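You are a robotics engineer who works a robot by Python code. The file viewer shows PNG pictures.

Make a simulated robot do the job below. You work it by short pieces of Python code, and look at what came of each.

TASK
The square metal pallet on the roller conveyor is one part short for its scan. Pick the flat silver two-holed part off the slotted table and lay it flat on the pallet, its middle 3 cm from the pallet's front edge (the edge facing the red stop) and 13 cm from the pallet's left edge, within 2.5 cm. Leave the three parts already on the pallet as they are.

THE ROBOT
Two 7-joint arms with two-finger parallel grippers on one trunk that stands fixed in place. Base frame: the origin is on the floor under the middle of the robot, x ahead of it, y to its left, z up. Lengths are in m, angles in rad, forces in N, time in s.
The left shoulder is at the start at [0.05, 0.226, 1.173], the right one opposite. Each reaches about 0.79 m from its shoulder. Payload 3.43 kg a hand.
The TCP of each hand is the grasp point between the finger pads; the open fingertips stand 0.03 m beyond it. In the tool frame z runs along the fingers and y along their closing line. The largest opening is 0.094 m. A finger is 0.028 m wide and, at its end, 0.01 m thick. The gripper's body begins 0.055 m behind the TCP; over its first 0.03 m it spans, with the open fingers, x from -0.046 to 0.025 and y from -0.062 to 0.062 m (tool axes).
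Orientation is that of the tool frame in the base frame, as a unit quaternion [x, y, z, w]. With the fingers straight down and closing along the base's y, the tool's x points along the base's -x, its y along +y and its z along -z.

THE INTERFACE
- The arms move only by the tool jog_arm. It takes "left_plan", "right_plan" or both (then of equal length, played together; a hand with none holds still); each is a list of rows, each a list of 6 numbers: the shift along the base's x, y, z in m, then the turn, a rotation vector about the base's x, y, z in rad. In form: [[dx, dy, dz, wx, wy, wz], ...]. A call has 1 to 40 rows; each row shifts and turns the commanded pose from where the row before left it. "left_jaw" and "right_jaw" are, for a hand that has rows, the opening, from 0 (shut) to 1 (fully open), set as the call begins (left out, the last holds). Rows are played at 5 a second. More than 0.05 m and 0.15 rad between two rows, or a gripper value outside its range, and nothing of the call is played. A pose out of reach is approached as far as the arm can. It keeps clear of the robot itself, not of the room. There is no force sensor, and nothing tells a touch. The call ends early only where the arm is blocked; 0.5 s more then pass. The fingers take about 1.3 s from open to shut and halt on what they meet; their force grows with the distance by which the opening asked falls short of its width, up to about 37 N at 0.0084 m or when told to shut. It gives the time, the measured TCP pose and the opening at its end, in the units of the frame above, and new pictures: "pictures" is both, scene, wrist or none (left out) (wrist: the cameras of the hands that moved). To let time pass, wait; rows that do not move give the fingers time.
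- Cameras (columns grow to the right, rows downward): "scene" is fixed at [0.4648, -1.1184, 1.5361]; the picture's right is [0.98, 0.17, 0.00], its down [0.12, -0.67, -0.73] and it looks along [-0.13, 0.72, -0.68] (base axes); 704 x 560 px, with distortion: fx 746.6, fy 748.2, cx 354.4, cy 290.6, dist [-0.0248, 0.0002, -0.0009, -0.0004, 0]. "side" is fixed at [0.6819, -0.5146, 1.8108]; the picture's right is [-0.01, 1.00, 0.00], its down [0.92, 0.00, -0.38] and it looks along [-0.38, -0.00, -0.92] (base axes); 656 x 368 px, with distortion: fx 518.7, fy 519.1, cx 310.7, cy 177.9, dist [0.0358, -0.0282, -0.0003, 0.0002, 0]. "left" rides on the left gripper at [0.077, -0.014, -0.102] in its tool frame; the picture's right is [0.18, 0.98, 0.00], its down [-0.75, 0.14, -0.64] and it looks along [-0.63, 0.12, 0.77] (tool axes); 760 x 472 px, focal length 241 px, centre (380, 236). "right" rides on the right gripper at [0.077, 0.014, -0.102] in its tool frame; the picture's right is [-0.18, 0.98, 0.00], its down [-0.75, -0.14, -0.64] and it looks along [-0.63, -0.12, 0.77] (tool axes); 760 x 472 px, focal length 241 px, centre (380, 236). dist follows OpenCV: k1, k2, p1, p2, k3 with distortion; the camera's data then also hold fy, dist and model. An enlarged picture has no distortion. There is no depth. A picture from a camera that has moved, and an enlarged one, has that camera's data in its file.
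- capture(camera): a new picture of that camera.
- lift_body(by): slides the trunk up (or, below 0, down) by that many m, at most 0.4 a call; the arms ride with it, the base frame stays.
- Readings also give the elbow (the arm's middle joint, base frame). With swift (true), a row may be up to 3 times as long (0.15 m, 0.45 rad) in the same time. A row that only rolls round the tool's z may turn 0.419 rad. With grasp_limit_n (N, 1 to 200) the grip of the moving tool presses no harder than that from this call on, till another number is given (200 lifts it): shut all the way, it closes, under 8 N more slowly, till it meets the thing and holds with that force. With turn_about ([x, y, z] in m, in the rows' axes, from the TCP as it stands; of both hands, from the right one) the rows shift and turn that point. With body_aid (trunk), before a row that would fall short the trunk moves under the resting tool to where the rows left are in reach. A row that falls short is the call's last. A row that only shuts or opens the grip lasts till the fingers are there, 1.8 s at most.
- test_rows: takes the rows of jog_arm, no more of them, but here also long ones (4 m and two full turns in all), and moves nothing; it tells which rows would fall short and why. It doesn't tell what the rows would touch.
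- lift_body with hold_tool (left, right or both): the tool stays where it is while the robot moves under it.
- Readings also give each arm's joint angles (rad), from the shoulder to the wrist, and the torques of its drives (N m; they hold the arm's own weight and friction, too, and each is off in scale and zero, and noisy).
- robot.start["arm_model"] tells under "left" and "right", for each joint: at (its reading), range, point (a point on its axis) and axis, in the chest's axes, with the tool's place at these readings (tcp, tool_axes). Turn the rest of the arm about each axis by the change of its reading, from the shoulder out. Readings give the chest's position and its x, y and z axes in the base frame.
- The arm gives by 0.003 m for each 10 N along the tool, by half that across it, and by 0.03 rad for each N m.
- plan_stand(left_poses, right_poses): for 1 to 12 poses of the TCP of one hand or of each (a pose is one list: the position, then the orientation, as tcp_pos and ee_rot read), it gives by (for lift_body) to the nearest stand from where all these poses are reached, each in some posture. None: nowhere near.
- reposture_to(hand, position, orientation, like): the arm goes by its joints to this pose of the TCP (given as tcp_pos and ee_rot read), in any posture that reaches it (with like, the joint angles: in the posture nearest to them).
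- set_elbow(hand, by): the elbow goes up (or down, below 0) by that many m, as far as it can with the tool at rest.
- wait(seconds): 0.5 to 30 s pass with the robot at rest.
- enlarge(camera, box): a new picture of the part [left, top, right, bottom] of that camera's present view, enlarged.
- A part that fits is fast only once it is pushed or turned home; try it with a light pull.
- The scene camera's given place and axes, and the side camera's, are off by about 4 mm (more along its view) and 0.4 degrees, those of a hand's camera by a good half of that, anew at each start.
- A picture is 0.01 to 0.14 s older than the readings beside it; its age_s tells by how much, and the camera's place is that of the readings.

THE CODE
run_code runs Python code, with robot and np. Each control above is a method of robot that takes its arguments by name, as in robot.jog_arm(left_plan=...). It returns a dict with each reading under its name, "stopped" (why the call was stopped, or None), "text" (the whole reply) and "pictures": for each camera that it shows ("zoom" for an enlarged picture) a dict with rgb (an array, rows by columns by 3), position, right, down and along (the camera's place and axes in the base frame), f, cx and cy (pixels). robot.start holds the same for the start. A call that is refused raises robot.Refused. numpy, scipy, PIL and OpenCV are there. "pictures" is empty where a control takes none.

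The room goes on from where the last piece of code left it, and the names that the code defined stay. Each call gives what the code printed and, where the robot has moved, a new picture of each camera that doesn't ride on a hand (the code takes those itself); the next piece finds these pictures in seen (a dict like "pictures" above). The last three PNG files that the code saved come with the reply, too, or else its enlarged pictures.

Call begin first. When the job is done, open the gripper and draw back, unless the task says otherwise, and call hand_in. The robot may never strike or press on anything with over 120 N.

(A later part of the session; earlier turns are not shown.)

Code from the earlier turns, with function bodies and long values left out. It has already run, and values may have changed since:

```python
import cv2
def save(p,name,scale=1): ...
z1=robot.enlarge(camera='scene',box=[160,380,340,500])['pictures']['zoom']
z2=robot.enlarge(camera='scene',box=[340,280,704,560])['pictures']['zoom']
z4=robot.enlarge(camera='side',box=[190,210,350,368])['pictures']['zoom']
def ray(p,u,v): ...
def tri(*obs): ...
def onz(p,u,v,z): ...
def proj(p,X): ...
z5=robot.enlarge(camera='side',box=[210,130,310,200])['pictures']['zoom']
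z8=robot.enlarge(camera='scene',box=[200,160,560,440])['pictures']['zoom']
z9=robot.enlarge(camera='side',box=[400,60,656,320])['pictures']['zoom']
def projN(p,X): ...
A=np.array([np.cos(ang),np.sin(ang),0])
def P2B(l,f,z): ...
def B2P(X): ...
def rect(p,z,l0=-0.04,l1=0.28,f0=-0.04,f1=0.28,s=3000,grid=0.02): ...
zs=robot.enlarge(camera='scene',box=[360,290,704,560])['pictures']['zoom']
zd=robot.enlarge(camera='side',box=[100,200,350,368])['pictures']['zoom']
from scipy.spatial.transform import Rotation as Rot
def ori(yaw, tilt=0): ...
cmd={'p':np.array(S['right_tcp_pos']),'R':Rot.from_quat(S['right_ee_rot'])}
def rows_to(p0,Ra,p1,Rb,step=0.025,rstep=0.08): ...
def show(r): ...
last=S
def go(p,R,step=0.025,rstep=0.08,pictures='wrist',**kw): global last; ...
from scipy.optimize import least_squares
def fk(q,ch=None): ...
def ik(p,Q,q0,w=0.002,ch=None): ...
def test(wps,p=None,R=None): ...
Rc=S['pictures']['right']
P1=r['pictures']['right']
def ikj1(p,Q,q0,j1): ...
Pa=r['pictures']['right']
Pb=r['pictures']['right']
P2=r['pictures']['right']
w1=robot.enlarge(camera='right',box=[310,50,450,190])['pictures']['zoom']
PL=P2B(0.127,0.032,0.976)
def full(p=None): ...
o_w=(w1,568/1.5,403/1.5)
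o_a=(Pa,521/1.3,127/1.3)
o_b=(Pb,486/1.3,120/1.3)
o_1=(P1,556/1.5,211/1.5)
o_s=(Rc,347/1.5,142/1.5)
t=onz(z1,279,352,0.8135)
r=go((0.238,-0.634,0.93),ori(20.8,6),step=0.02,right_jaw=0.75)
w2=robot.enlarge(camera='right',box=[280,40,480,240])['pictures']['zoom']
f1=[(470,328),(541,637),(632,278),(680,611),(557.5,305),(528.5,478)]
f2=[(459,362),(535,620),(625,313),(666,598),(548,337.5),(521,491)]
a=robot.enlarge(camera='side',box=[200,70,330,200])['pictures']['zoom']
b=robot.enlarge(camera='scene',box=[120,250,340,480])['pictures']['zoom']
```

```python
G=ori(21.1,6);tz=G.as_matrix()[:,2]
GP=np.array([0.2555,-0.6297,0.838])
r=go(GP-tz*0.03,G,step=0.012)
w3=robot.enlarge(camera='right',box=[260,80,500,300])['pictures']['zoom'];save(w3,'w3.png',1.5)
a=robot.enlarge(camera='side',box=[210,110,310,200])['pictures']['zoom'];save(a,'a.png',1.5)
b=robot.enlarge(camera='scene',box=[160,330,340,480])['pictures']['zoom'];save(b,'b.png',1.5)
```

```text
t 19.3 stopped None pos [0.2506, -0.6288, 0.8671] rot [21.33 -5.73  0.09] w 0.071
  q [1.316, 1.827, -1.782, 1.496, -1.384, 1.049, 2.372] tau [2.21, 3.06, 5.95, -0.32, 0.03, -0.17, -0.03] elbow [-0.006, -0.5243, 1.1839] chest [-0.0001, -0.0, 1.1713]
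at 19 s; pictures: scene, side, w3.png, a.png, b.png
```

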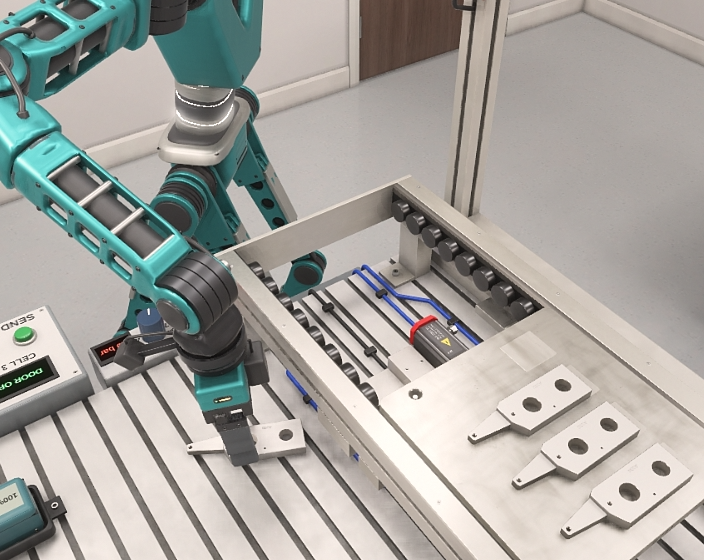

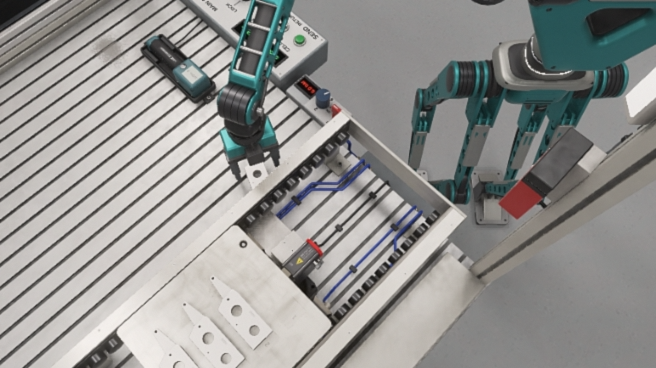

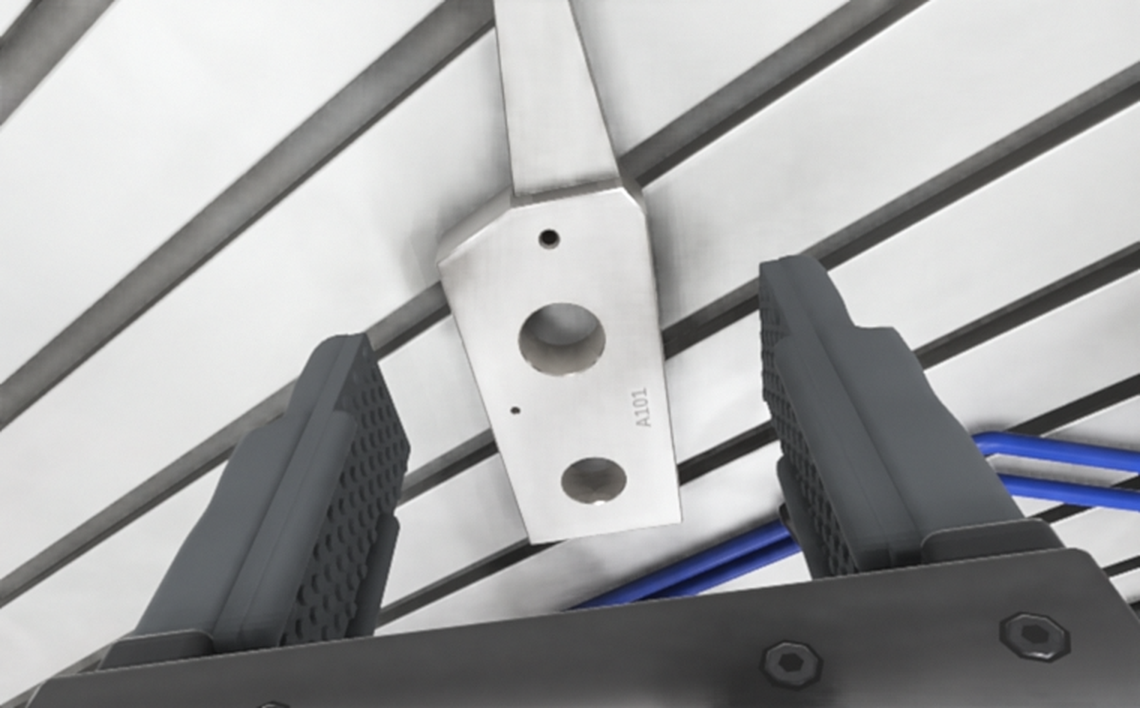

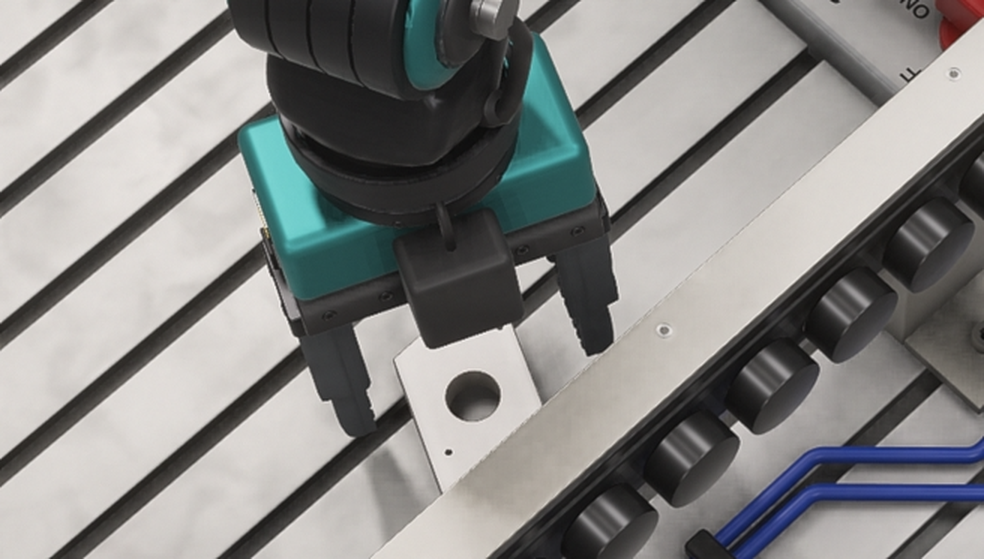

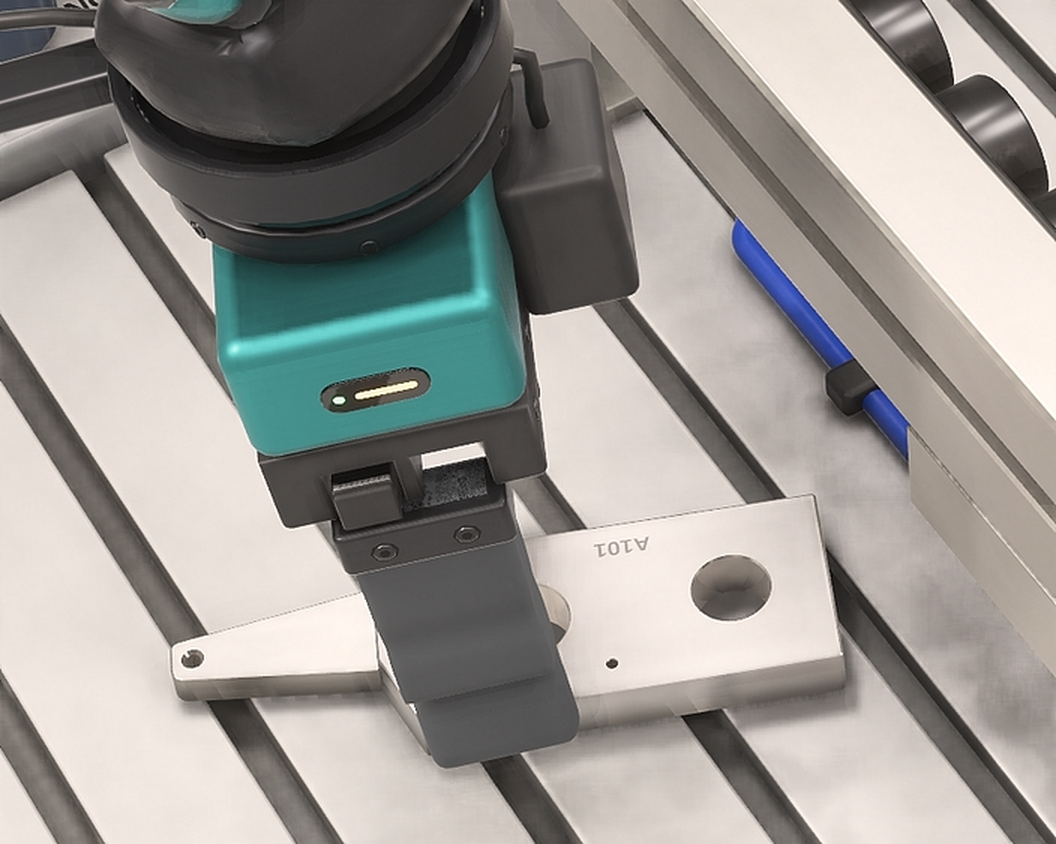

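```python
pt=np.array(last['right_tcp_pos']);Rt=Rot.from_quat(last['right_ee_rot'])
def T(v): return pt+Rt.apply(v)
print('scene tip outer',[ (proj(b,T([x,-0.0455,0.03]))*1.5).round(0) for x in (0.014,0,-0.014)])
print('side tips',[ (proj(a,T([-0.014,y,0.03]))*1.5).round(0) for y in (-0.0455,-0.0355,0.0355,0.0455)])
print('wrist tips',[ (proj(w3,T([x,y,0.03]))*1.5).round(0) for x in (0.014,-0.014) for y in (-0.0355,0.0355)])
# bundle adjust
obs=[]
def add(name,cam,p,u,v,s=1.0,sig=1.0): obs.append((name,cam,p,u/s,v/s,sig))
for n,(u,v) in zip(['cA','cB','cC','cD','small','tiny'],f1): add(n,'h',w1,u,v,1.5)
for n,(u,v) in zip(['cA','cB','cC','cD','small','tiny'],f2): add(n,'h',w2,u,v,1.5)
for n,(u,v) in zip(['cA','cB','cC','cD','small','tiny'],[(438,264),(531,543),(645,211),(682,521),(549,239),(515.5,410.5)]): add(n,'h',w3,u,v,1.5)
add('big','h',w1,568,403,1.5);add('big','h',w2,560,425,1.5);add('big','h',w3,562.5,338,1.5)
add('big','h',Pa,521,127,1.3);add('big','h',Pb,486,120,1.3);add('big','h',P1,556,211,1.5);add('big','h',Rc,347,142,1.5)
for n,u,v in [('small',270,289),('big',349.5,282),('tiny',410,312.5),('cA',279,352),('cC',264,238),('cB',570,304),('cD',551,196)]: add(n,'sc',z1,u,v)
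for n,u,v in [('small',446.5,271),('big',468,349.5),('tiny',436.5,422),('cA',366,304),('cC',512,244)]: add(n,'sd',z5,u,v,1.5)
for n,s1,s2 in [('t2',(257,308),(289,242)),('t3',(343,395),(189,334)),('t4',(440,489),(88,430)),('b2',(368,249),(373,357)),('s2',(428,213),(436,426)),('b3',(457,329),(272,453)),('s3',(517,288),(336,525)),('ph',(145,228),(397,121))]:
    add(n,'sc',z2,*s1);add(n,'sd',z4,*s2,1.5)
add('ph','h',Pb,198,42,1.3,2)
add('scr1','sc',b,0,0) if False else None
add('rc','sc',z8,620,60,1.5,2);add('rc','sd',z9,573,336,1.5,2)
add('scr2','sc',z8,247,496,1.5);add('scr2','sd',z5,713,265,1.5);add('scr2','h',Pa,462,83,1.3)
add('scr1','sc',z8,93,322,1.5);add('scr1','sd',a,953,74,1.5);add('scr1','h',P2,860,212,1.5);add('scr1','h',P1,546,30,1.5)
fixed={'ft':T([0,-0.0455,0.03]),'fs1':T([-0.014,-0.0405,0.03]),'fs2':T([-0.014,0.0405,0.03]),'fw1':T([0.014,-0.0355,0.03]),'fw2':T([0.014,0.0355,0.03])}
add('ft','sc',b,510,757,1.5,3);add('fs1','sd',a,362,435,1.5,3);add('fs2','sd',a,599,353,1.5,3)
add('fw1','h',w3,365,332,1.5,3);add('fw2','h',w3,759,262,1.5,3)
def corr(p,x):
    Rm=np.array([p['right'],p['down'],p['along']]).T
    R2=Rm@Rot.from_rotvec(x[3:]).as_matrix();q={k:v for k,v in p.items()}
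    q['position']=np.array(p['position'])+Rm@x[:3];q['right'],q['down'],q['along']=R2.T;return q
def BA():
    names=sorted({o[0] for o in obs if o[0] not in fixed});ci={'h':0,'sc':1,'sd':2}
    X0=[tri(*[(o[2],o[3],o[4]) for o in obs if o[0]==n])[0] for n in names]
    pri=np.r_[[0.0022]*3,[np.radians(.22)]*3,([0.004,0.004,0.007]+[np.radians(.4)]*3)*2]
    def f(x):
        c=x[:18].reshape(3,6);X=dict(zip(names,x[18:].reshape(-1,3)));X.update(fixed);res=[]
        for n,cam,p,u,v,s in obs:
            q=corr(p,c[ci[cam]]);d=np.linalg.norm(X[n]-q['position'])
            sg=np.hypot(s,q['f']*(0.0004/d+(0.002 if cam=='h' else 0)))
            res+=list((proj(q,X[n])-[u,v])/sg)
        return np.r_[res,x[:18]/pri]
    s=least_squares(f,np.r_[np.zeros(18),np.ravel(X0)],loss='soft_l1')
    cov=np.linalg.inv(s.jac.T@s.jac);sd=np.sqrt(np.diag(cov))[18:].reshape(-1,3)
    print('cost',s.cost,len(s.fun),np.abs(s.fun).max());print(s.x[:18].reshape(3,6).round(4))
    X=dict(zip(names,s.x[18:].reshape(-1,3)))
    for n,e in zip(names,sd): print(n,X[n].round(4),e.round(4))
    return dict(zip(ci,s.x[:18].reshape(3,6))),X
C,X=BA()
```

```text
scene tip outer [array([467., 754.]), array([537., 738.]), array([607., 722.])]
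side tips [array([351., 437.]), array([381., 427.]), array([586., 355.]), array([614., 345.])]
wrist tips [array([380., 341.]), array([757., 274.]), array([425., 457.]), array([762., 404.])]
cost 20.191644497678787 154 2.346073982380414
[[ 0.0009  0.0017  0.0026 -0.     -0.0021 -0.0003]
 [ 0.0019 -0.0004  0.0075  0.0014  0.0028 -0.0028]
 [-0.0017 -0.0001 -0.0016  0.0002  0.0015  0.0031]]
b2 [ 0.558  -0.6351  0.9619] [0.0015 0.0014 0.0022]
b3 [ 0.5998 -0.6774  0.9626] [0.0017 0.0016 0.0023]
big [ 0.2601 -0.6282  0.8212] [0.0005 0.0005 0.0014]
cA [ 0.2468 -0.6553  0.821 ] [0.0006 0.0006 0.0014]
cB [ 0.3257 -0.6246  0.8215] [0.0007 0.0008 0.0016]
cC [ 0.2299 -0.6176  0.8211] [0.0006 0.0006 0.0015]
cD [ 0.3112 -0.5863  0.8204] [0.0007 0.0008 0.0016]
ph [ 0.4453 -0.6318  0.95  ] [0.001  0.001  0.0017]
rc [ 0.3948 -0.2442  0.9445] [0.0022 0.0036 0.0038]
s2 [ 0.5883 -0.6055  0.9617] [0.0016 0.0015 0.0022]
s3 [ 0.6299 -0.6472  0.9624] [0.0018 0.0017 0.0024]
scr1 [ 0.2058 -0.4726  0.9453] [0.0008 0.001  0.0017]
scr2 [ 0.292 -0.559  0.946] [0.0007 0.0007 0.0017]
small [ 0.2377 -0.6347  0.8213] [0.0005 0.0006 0.0014]
t2 [ 0.5052 -0.6778  0.9571] [0.0013 0.0013 0.0021]
t3 [ 0.5473 -0.7202  0.9573] [0.0015 0.0015 0.0022]
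t4 [ 0.5898 -0.7613  0.9577] [0.0018 0.0016 0.0024]
tiny [ 0.2804 -0.6354  0.8213] [0.0006 0.0006 0.0014]
at 19 s; pictures: none, as the robot has not moved
```

```python
GP=np.array([0.258,-0.6308,0.843])
r=go(GP,G,step=0.005)
w4=robot.enlarge(camera='right',box=[260,100,500,320])['pictures']['zoom'];save(w4,'w4.png',1.5)
b=robot.enlarge(camera='scene',box=[170,390,320,500])['pictures']['zoom'];save(b,'b.png',1.5)
```

```text
t 21.0 stopped None pos [0.257, -0.6299, 0.8432] rot [21.33 -5.73  0.09] w 0.071
  q [1.29, 1.772, -1.838, 1.449, -1.349, 0.969, 2.358] tau [2.49, 3.22, 5.5, -0.81, 0.08, -0.17, -0.02] elbow [0.0087, -0.5257, 1.1795] chest [-0.0001, -0.0, 1.1713]
at 21 s; pictures: scene, side, w4.png, b.png
```

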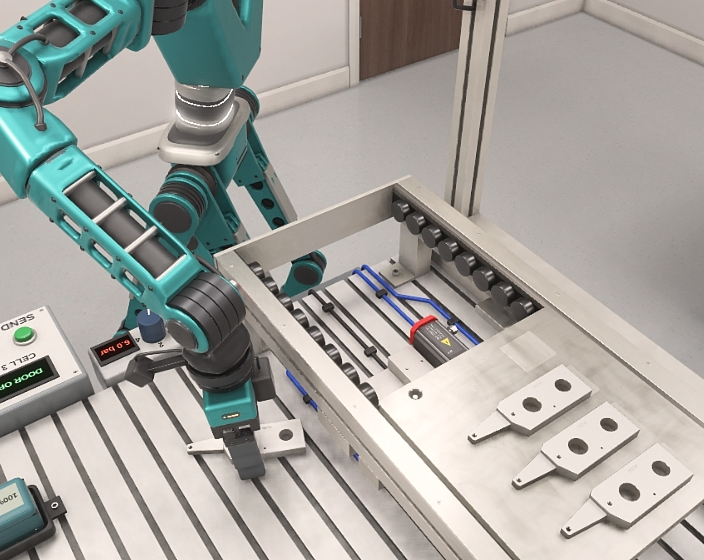

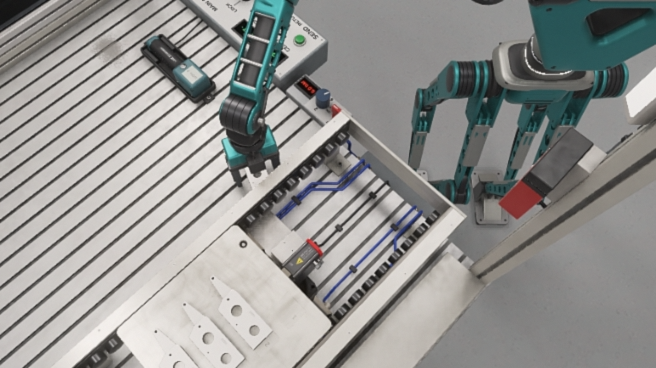

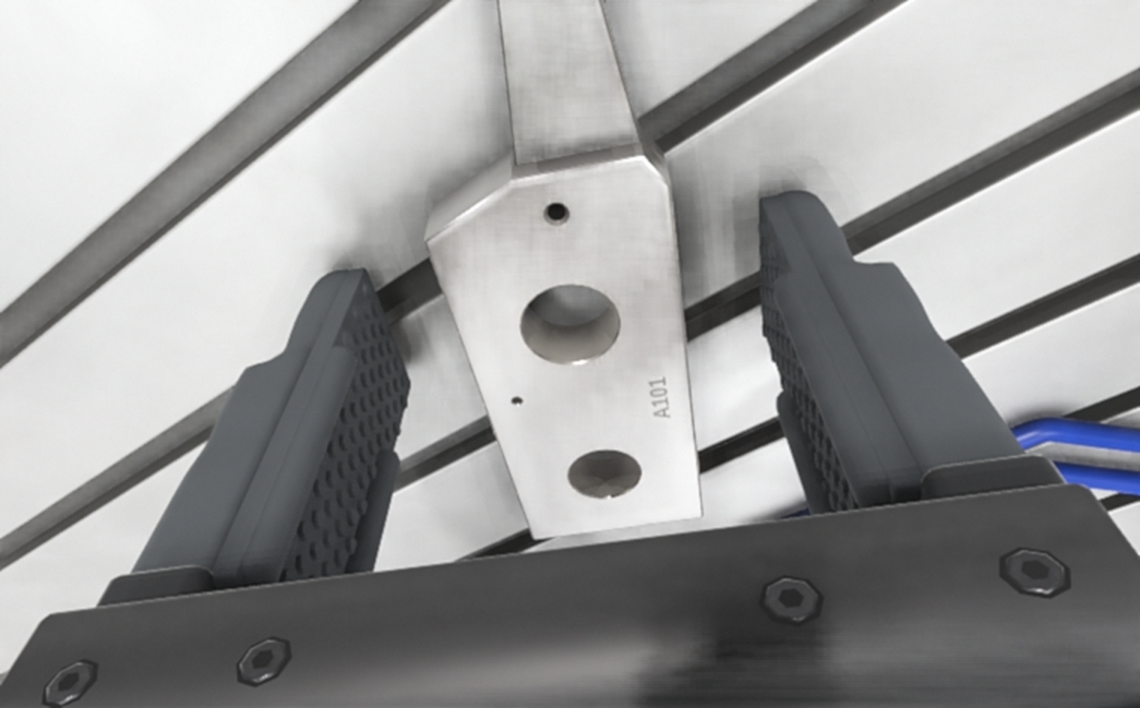

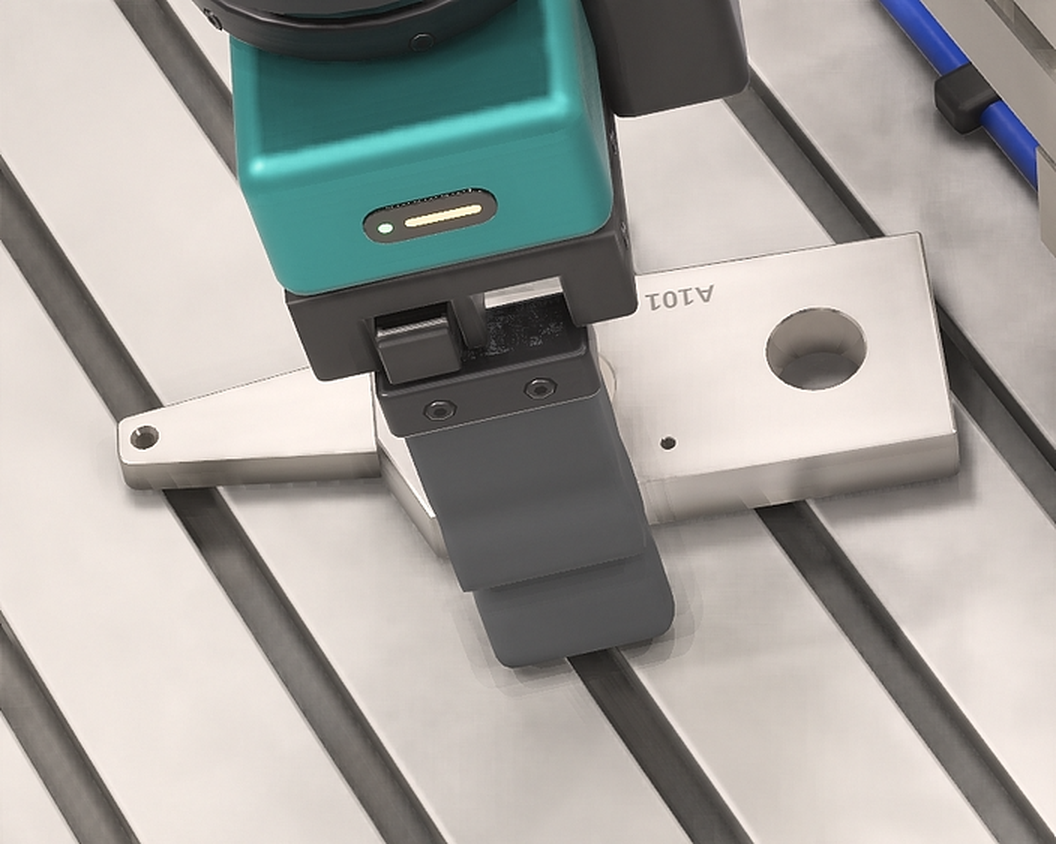

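```python
q=corr(w4,C['h'])
for z in (0.809,0.812,0.815,0.818):
    a1=onz(q,364/1.5,268/1.5,z);a2=onz(q,759/1.5,198/1.5,z);print(z,a1,a2,np.linalg.norm(a1-a2).round(4),((a1+a2)/2).round(4))
for z in (0.818,0.821):
    c=[onz(q,u/1.5,v/1.5,z) for u,v in [(426,242),(533,539),(668,185),(703,516),(571,322)]];print(z,c,np.linalg.norm(c[1]-c[3]))
qb=corr(b,C['sc'])
pt=np.array(last['right_tcp_pos']);Rt=Rot.from_quat(last['right_ee_rot'])
print([ (proj(qb,T([x,-0.0455,0.03]))*1.5).round(0) for x in (0.014,0,-0.014)],T([0.014,-0.0455,0.03]),T([-0.014,-0.0455,0.03]))
```

```text
0.809 [ 0.2609 -0.6681  0.809 ] [ 0.2341 -0.5995  0.809 ] 0.0736 [ 0.2475 -0.6338  0.809 ]
0.812 [ 0.2588 -0.6677  0.812 ] [ 0.2326 -0.6006  0.812 ] 0.072 [ 0.2457 -0.6342  0.812 ]
0.815 [ 0.2567 -0.6672  0.815 ] [ 0.2312 -0.6017  0.815 ] 0.0703 [ 0.244  -0.6344  0.815 ]
0.818 [ 0.2546 -0.6667  0.818 ] [ 0.2297 -0.6029  0.818 ] 0.0685 [ 0.2421 -0.6348  0.818 ]
0.818 [array([ 0.2475, -0.6563,  0.818 ]), array([ 0.3273, -0.6256,  0.818 ]), array([ 0.2301, -0.6183,  0.818 ]), array([ 0.3116, -0.5865,  0.818 ]), array([ 0.2599, -0.6287,  0.818 ])] 0.042134309060431994
0.821 [array([ 0.2456, -0.656 ,  0.821 ]), array([ 0.3233, -0.6262,  0.821 ]), array([ 0.2287, -0.619 ,  0.821 ]), array([ 0.308 , -0.5881,  0.821 ]), array([ 0.2577, -0.6292,  0.821 ])] 0.04105727706509531
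[array([501., 673.]), array([588., 653.]), array([675., 634.])] [ 0.26335679 -0.67621551  0.81188363] [ 0.28930789 -0.66608007  0.81467891]
at 21 s; pictures: none, as the robot has not moved
```

```python
GP=np.array([0.260,-0.6300,0.840])
r=go(GP,G,step=0.002)
r=robot.jog_arm(right_plan=[[0]*6]*8,right_jaw=0.0,grasp_limit_n=30,pictures='wrist');show(r);last=r
grasp=r
w5=robot.enlarge(camera='right',box=[260,100,500,320])['pictures']['zoom'];save(w5,'w5.png',1.3)
r=go(GP-tz*0.015,G,step=0.004)
w6=robot.enlarge(camera='right',box=[260,100,500,320])['pictures']['zoom'];save(w6,'w6.png',1.3)
b=robot.enlarge(camera='scene',box=[170,390,320,500])['pictures']['zoom'];save(b,'b.png',1.3)
```

```text
t 21.6 stopped None pos [0.2585, -0.6293, 0.8413] rot [21.23 -5.71 -0.02] w 0.0709
  q [1.286, 1.763, -1.843, 1.443, -1.349, 0.962, 2.361] tau [2.05, 2.63, 5.56, -0.72, 0.0, -0.26, 0.01] elbow [0.011, -0.5265, 1.1774] chest [-0.0003, 0.0005, 1.1713]
t 24.3 stopped None pos [0.2588, -0.6288, 0.8414] rot [21.   -5.82 -0.03] w 0.0413
  q [1.285, 1.765, -1.841, 1.447, -1.349, 0.958, 2.365] tau [2.58, 3.29, 5.13, -0.96, 0.02, -0.05, -0.07] elbow [0.0088, -0.5282, 1.1754] chest [-0.0001, 0.0003, 1.1713]
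t 25.6 stopped None pos [0.2597, -0.6295, 0.8557] rot [21.   -5.94 -0.05] w 0.0413
  q [1.288, 1.792, -1.796, 1.471, -1.367, 1.005, 2.374] tau [2.99, 3.43, 6.32, -0.95, 0.09, -0.07, -0.03] elbow [0.0027, -0.5248, 1.1828] chest [0.0, -0.0001, 1.1712]
at 26 s; pictures: scene, side, w5.png, w6.png, b.png
```

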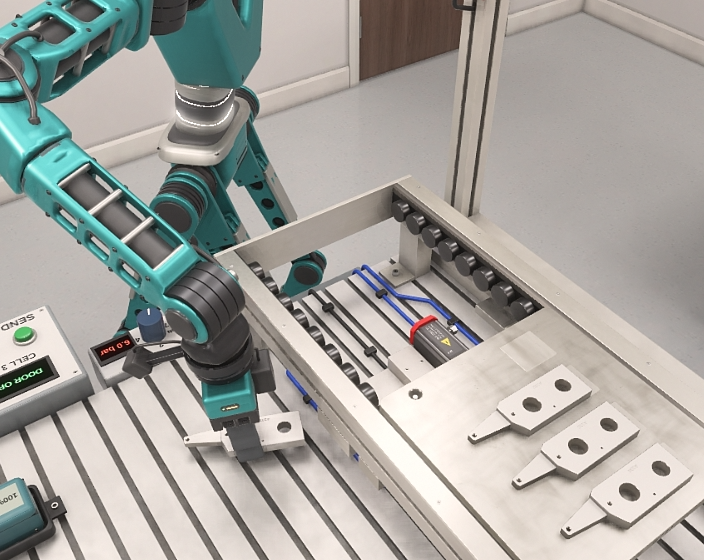

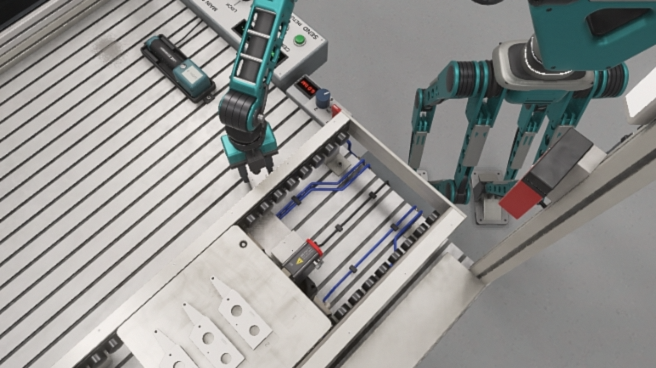

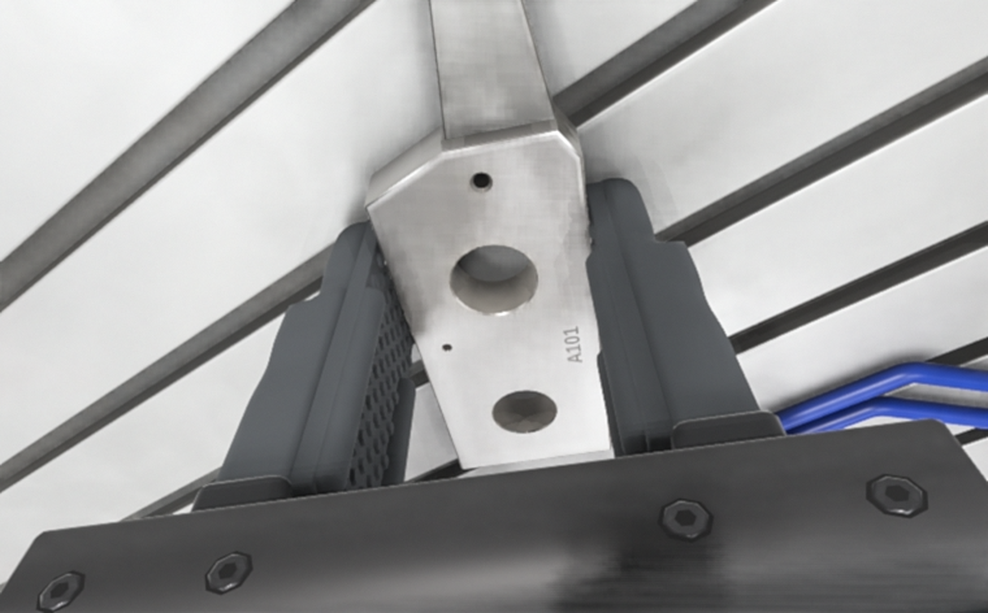

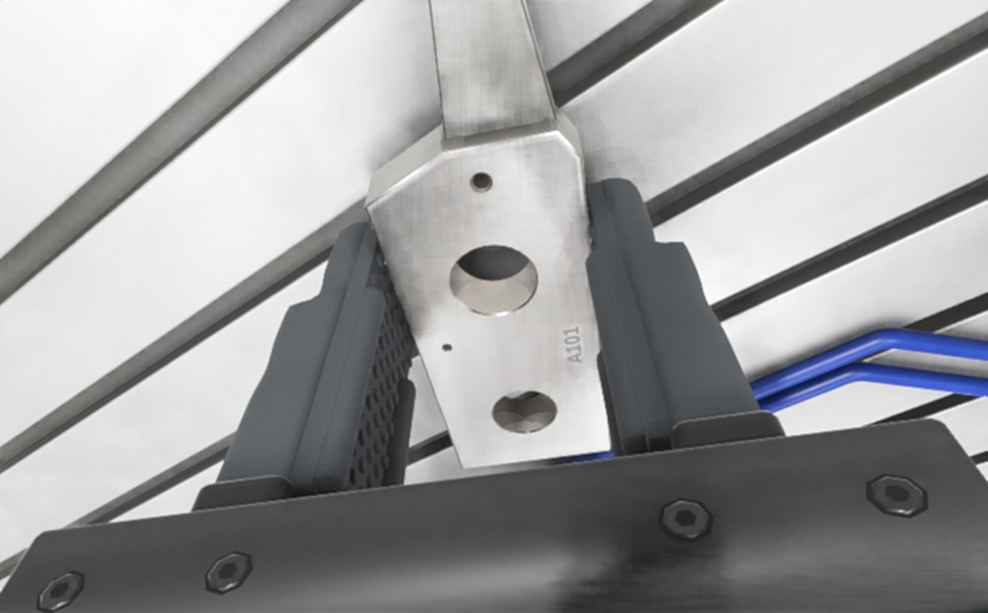

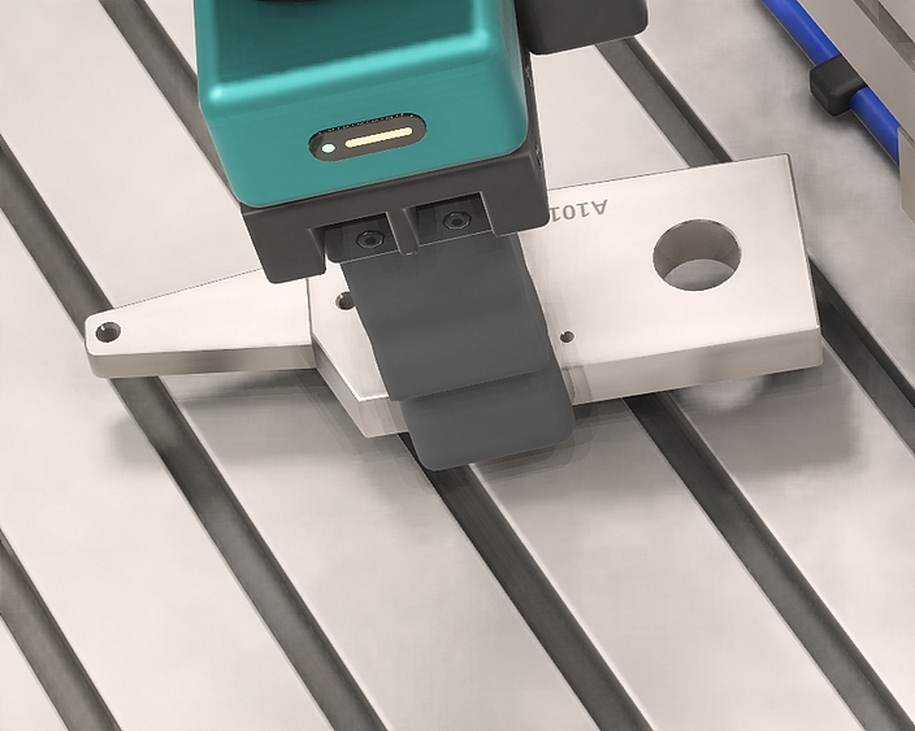

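```python
p=cmd['p']-A*0.03+[0,0,0.008]
r=go(p,G,step=0.008)
p=np.r_[p[:2],1.02]
r=go(p,G,step=0.015)
w7=robot.enlarge(camera='right',box=[260,100,500,320])['pictures']['zoom'];save(w7,'w7.png',1.3)
# pallet frame with corrected cameras
zs_c=corr(zs,C['sc']);zd_c=corr(zd,C['sd'])
save(rect(zs_c,0.950,f1=0.14),'a.png');save(rect(zd_c,0.950,f1=0.14),'b.png')
for n in ('b2','s2','b3','s3','t2','t3','t4','ph'): print(n,B2P(X[n]))
```

```text
t 26.8 stopped None pos [0.2369, -0.652, 0.8624] rot [20.89 -5.71 -0.  ] w 0.0413
  q [1.285, 1.838, -1.773, 1.426, -1.326, 1.042, 2.278] tau [2.3, 2.97, 6.21, -1.08, 0.05, -0.13, 0.01] elbow [-0.0095, -0.5225, 1.183] chest [-0.0004, 0.0006, 1.1672]
t 29.5 stopped None pos [0.235, -0.6504, 1.0205] rot [21.12 -6.03 -0.19] w 0.005
  q [1.323, 1.953, -1.311, 1.501, -1.408, 1.532, 2.337] tau [1.19, 3.38, 6.63, -0.3, 0.0, -0.18, 0.05] elbow [-0.0406, -0.5178, 1.1994] chest [-0.0001, -0.0002, 1.169]
b2 [0.1241 0.0982 0.9619]
s2 [0.0817 0.0986 0.9617]
b3 [0.1242 0.1577 0.9626]
s3 [0.0816 0.1576 0.9624]
t2 [0.1916 0.0912 0.9571]
t3 [0.1917 0.151  0.9573]
t4 [0.1905 0.2101 0.9577]
ph [0.2015 0.0163 0.95  ]
at 29 s; pictures: scene, side, w7.png, a.png, b.png
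```

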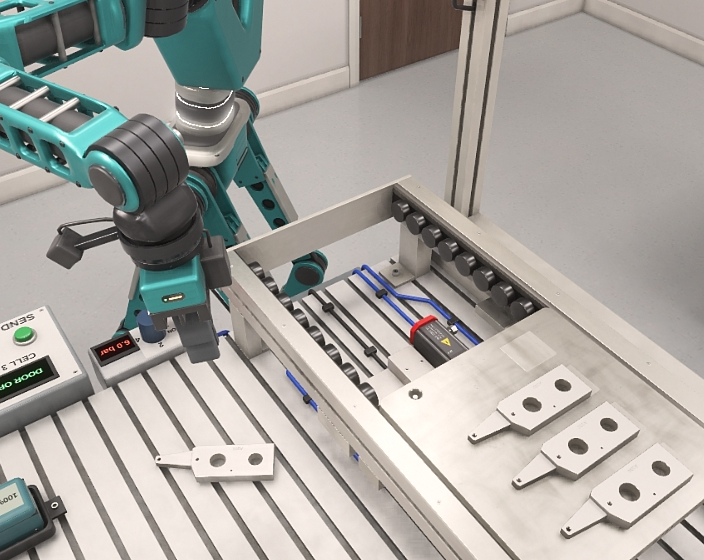

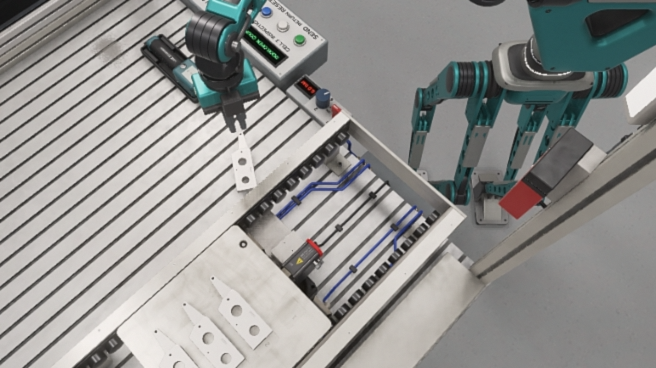

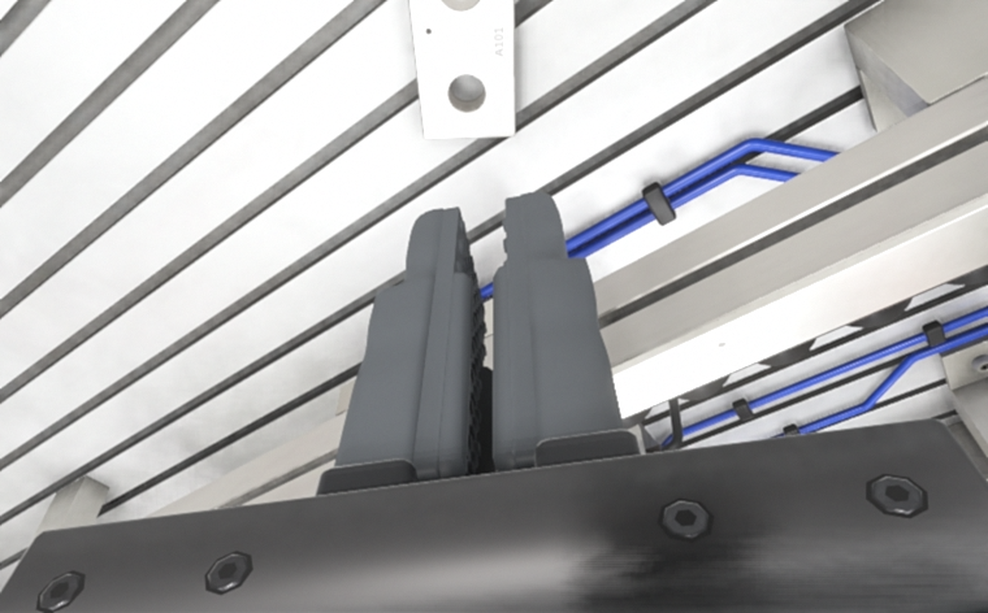

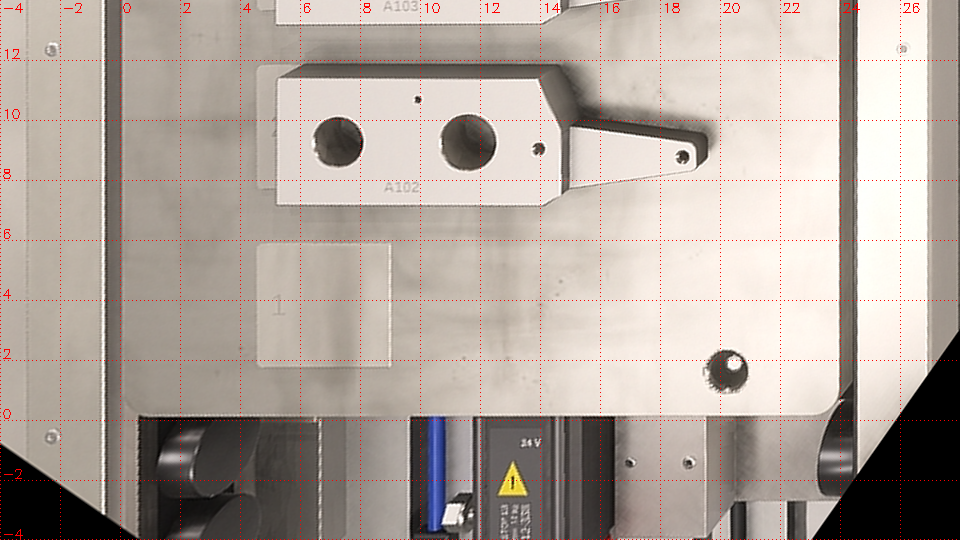

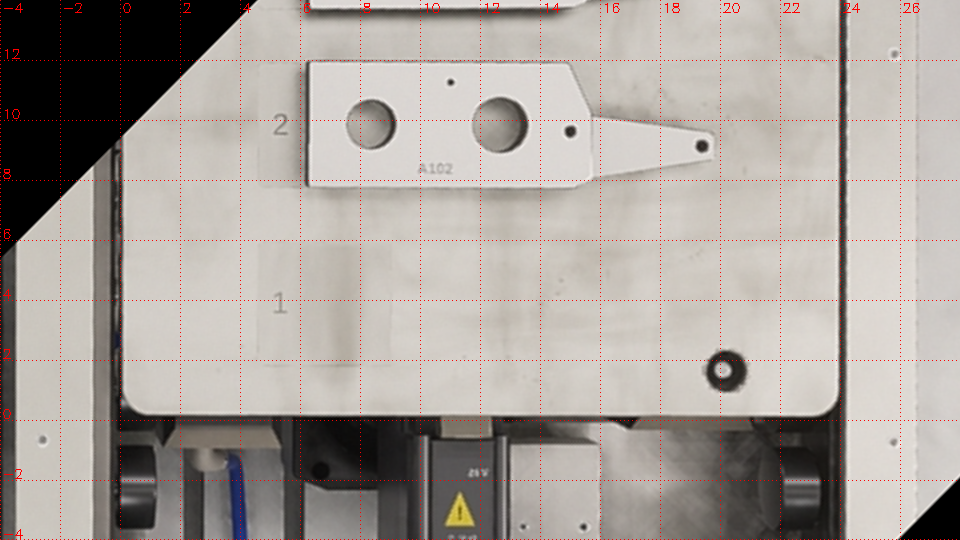

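```python
print(last['text'])
r=robot.wait(seconds=1);show(r)
r=robot.jog_arm(right_plan=[[0]*6],right_jaw=0.75,pictures='wrist');show(r);last=r
w8=robot.enlarge(camera='right',box=[290,0,450,170])['pictures']['zoom'];save(w8,'w8.png',1.5)
b=robot.enlarge(camera='scene',box=[140,410,300,510])['pictures']['zoom'];save(b,'b.png',1.5)
a=robot.enlarge(camera='side',box=[200,115,290,200])['pictures']['zoom'];save(a,'a.png',1.5)
d=np.abs(w5['rgb'].astype(int)-w6['rgb'].astype(int))
for name,(x0,y0,x1,y1) in {'small hole':(355,125,385,153),'text':(425,245,450,285),'tiny':(335,258,353,276),'corner':(275,145,300,175)}.items():
    g=lambda w:cv2.cvtColor(w['rgb'],cv2.COLOR_RGB2GRAY).astype(np.float32)[y0:y1,x0:x1]
    print(name,cv2.phaseCorrelate(g(w5),g(w6)))
```

```text
t: 29.5
left_tcp_pos: [0.4028, -0.0734, 1.1936]
left_ee_rot: [-0.001, 1.0, 0.0, -0.001]
left_gripper_width: 0.0942
left_joint angles: [2.077, -0.017, -1.517, 1.241, -1.1, 1.766, -1.82]
left_joint torques: [17.25, 2.27, 4.8, -2.13, -0.05, 0.09, 0.02]
left_elbow: [0.3132, 0.2034, 1.3175]
right_tcp_pos: [0.235, -0.6504, 1.0205]
right_ee_rot: [-0.183, 0.982, 0.008, 0.052]
right_gripper_width: 0.005
right_joint angles: [1.323, 1.953, -1.311, 1.501, -1.408, 1.532, 2.337]
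right_joint torques: [1.19, 3.38, 6.63, -0.3, 0.0, -0.18, 0.05]
right_elbow: [-0.0406, -0.5178, 1.1994]
right joints allow a turn about the tool's z of: [0.698, -5.236]
trunk travel left (down, up): [-0.194, 0.072]
chest position: [-0.0001, -0.0002, 1.169]
chest axes: [[1.0, 0.0, 0.0], [0.0, 1.0, 0.0001], [0.0, -0.0001, 1.0]]
t 30.5 stopped None pos [0.235, -0.6505, 1.0202] rot [21.12 -6.03 -0.19] w 0.0
  q [1.323, 1.953, -1.311, 1.501, -1.408, 1.531, 2.337] tau [1.47, 2.88, 6.79, -0.51, 0.04, -0.06, -0.04] elbow [-0.0406, -0.5178, 1.1994] chest [-0.0001, -0.0001, 1.169]
t 31.6 stopped None pos [0.235, -0.6505, 1.0202] rot [21.12 -6.03 -0.19] w 0.0705
  q [1.323, 1.953, -1.311, 1.501, -1.408, 1.531, 2.337] tau [1.39, 2.82, 6.82, -0.1, 0.05, -0.08, 0.04] elbow [-0.0406, -0.5178, 1.1994] chest [-0.0001, -0.0001, 1.169]
small hole ((-0.20894905582967382, -0.14802655768170325), 0.871797575685713)
text ((0.1927515187845419, -0.20509177951528557), 0.5827497665882111)
tiny ((-0.10915851704815793, -0.05102829539452003), 0.956148162300204)
corner ((0.6624848480576766, 0.05523552609384019), 0.5980470848083496)
at 32 s; pictures: scene, side, w8.png, b.png, a.png
```

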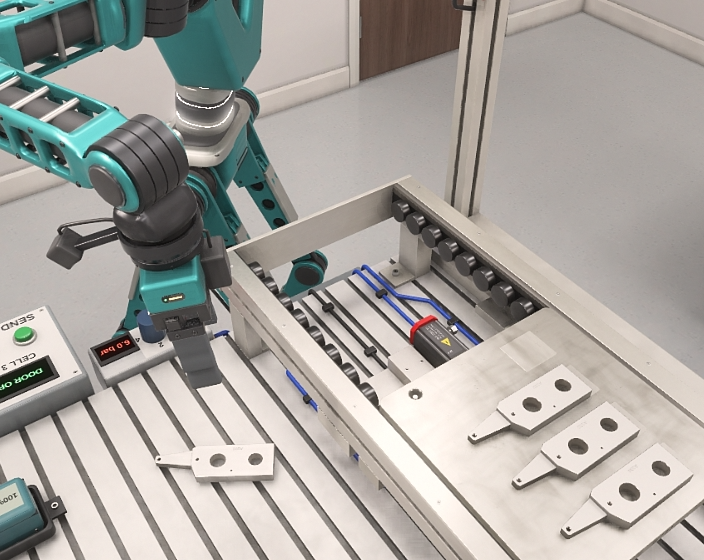

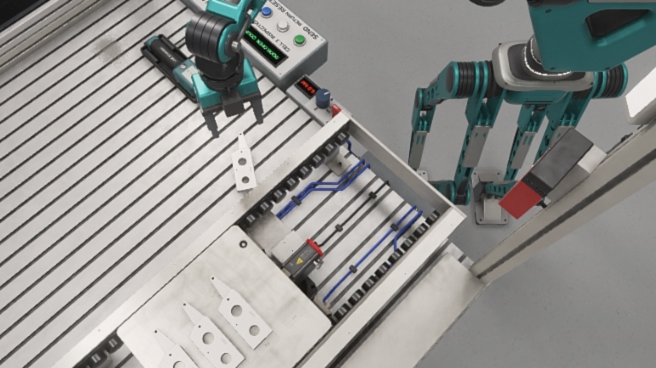

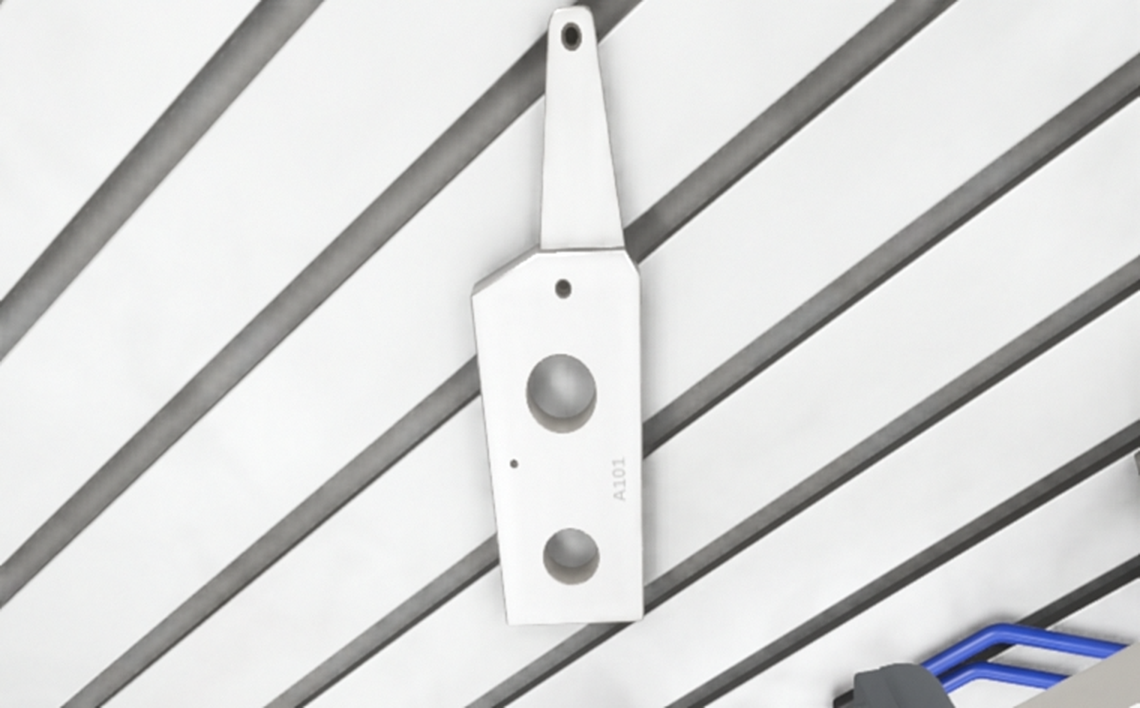

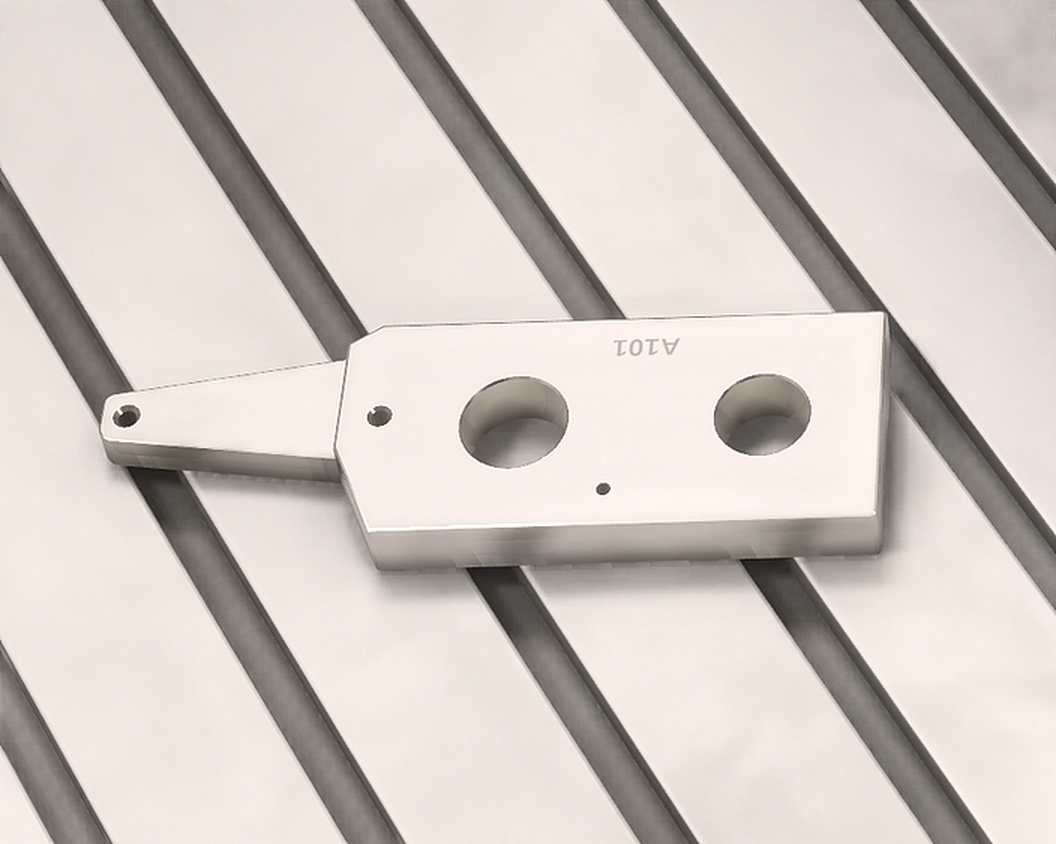

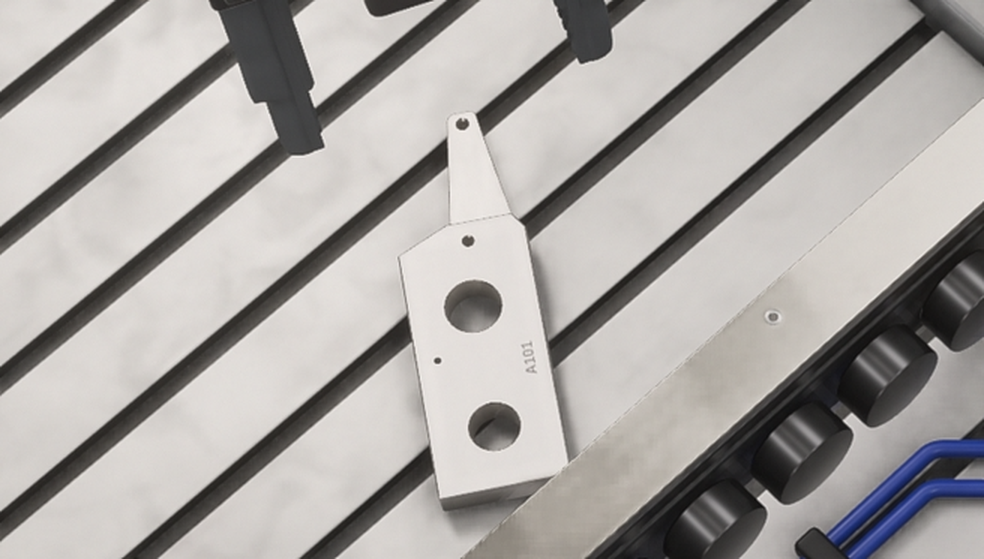

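```python
qh=corr(w8,C['h']);qs=corr(b,C['sc']);qd=corr(a,C['sd'])
Y={}
for n,h,s,d in [('big',(561.5,393),(513.5,422),(473,306)),('s',(571,556),(762,415),(494.5,426)),('small',(563.5,288.5),(379.5,416),(468.5,240.5)),('tiny',(514,464),(603,489),(437.5,360.5)),('cA',(473,296),(368,531),(400,258)),('cB',(508,624),(877,516),(440,497)),('cD',(642,620),(885,312),(569,467))]:
    Y[n],e=tri((qh,h[0]/1.5,h[1]/1.5),(qs,s[0]/1.5,s[1]/1.5),(qd,d[0]/1.5,d[1]/1.5));print(n,Y[n],e,B2P(Y[n]))
for i,j in [('cA','cB'),('big','s')]:
    d=Y[j]-Y[i];print(np.degrees(np.arctan2(d[1],d[0])))
```

```text
big [ 0.2325 -0.6605  0.8214] [0.0002, 0.0002, 0.0002] [ 0.3725 -0.1135  0.8214]
s [ 0.2738 -0.6516  0.8215] [0.0002, 0.0003, 0.0002] [ 0.337  -0.0907  0.8215]
small [ 0.2096 -0.6633  0.8215] [0.0004, 0.0004, 0.0003] [ 0.3907 -0.1277  0.8215]
tiny [ 0.2516 -0.6707  0.8217] [0.0004, 0.0004, 0.0002] [ 0.3662 -0.0928  0.8217]
cA [ 0.2152 -0.685   0.8207] [0.0005, 0.0005, 0.0001] [ 0.402  -0.1084  0.8207]
cB [ 0.2979 -0.6673  0.8211] [0.0002, 0.0005, 0.0005] [ 0.331  -0.0626  0.8211]
cD [ 0.2888 -0.6276  0.8225] [0.0003, 0.0009, 0.0009] [ 0.3094 -0.0971  0.8225]
12.080562070403627
12.161060644140699
at 32 s; pictures: none, as the robot has not moved
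```

```python
G=ori(12.1,0);GP=np.array([0.2437,-0.6593,0.840])
r=go(GP+[0,0,0.12],G,step=0.02)
r=go(GP+[0,0,0.025],G,step=0.015)
for z in (0.848,0.843,0.841,0.839):
    r=go(np.r_[GP[:2],z],G,step=0.005)
w4=robot.enlarge(camera='right',box=[260,100,500,320])['pictures']['zoom'];save(w4,'w4.png',1.5)
b=robot.enlarge(camera='scene',box=[150,410,300,520])['pictures']['zoom'];save(b,'b.png',1.5)
a=robot.enlarge(camera='side',box=[200,115,290,200])['pictures']['zoom'];save(a,'a.png',1.5)
```

```text
t 32.9 stopped None pos [0.2415, -0.6592, 0.959] rot [12.29  0.02 -0.23] w 0.0705
  q [1.285, 1.866, -1.463, 1.45, -1.473, 1.415, 2.51] tau [2.02, 3.14, 6.76, -1.07, 0.03, -0.07, -0.05] elbow [-0.013, -0.5231, 1.1918] chest [-0.0006, -0.0004, 1.1693]
t 34.8 stopped None pos [0.2421, -0.6587, 0.8652] rot [12.29  0.02 -0.23] w 0.0705
  q [1.166, 1.777, -1.655, 1.382, -1.389, 1.117, 2.487] tau [2.4, 5.16, 5.61, -1.17, 0.04, 0.01, -0.08] elbow [0.0119, -0.5264, 1.1804] chest [0.0002, -0.0013, 1.166]
t 35.8 stopped None pos [0.2413, -0.6601, 0.8468] rot [12.29  0.02 -0.23] w 0.0705
  q [1.145, 1.751, -1.691, 1.36, -1.367, 1.061, 2.478] tau [3.36, 5.19, 5.85, -1.06, -0.02, 0.0, -0.07] elbow [0.0151, -0.5266, 1.1766] chest [0.0004, -0.0015, 1.166]
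t 36.5 stopped None pos [0.2415, -0.6593, 0.8412] rot [12.29  0.02 -0.23] w 0.0705
  q [1.138, 1.742, -1.702, 1.353, -1.361, 1.045, 2.478] tau [3.05, 5.21, 5.56, -1.36, 0.0, -0.04, 0.0] elbow [0.0205, -0.5285, 1.1765] chest [0.0003, -0.0014, 1.166]
t 37.1 stopped None pos [0.2438, -0.6579, 0.8418] rot [12.29  0.02 -0.23] w 0.0705
  q [1.136, 1.738, -1.705, 1.351, -1.36, 1.04, 2.477] tau [2.63, 5.26, 5.43, -1.52, 0.11, -0.08, -0.08] elbow [0.0191, -0.5281, 1.1733] chest [0.0003, -0.0014, 1.166]
t 37.5 stopped None pos [0.2413, -0.658, 0.8398] rot [12.29 -0.09 -0.24] w 0.0705
  q [1.134, 1.737, -1.707, 1.347, -1.356, 1.037, 2.475] tau [2.52, 4.35, 5.11, -1.17, -0.05, -0.08, -0.04] elbow [0.0183, -0.527, 1.1769] chest [0.0002, -0.0013, 1.1661]
at 38 s; pictures: scene, side, w4.png, b.png, a.png
```

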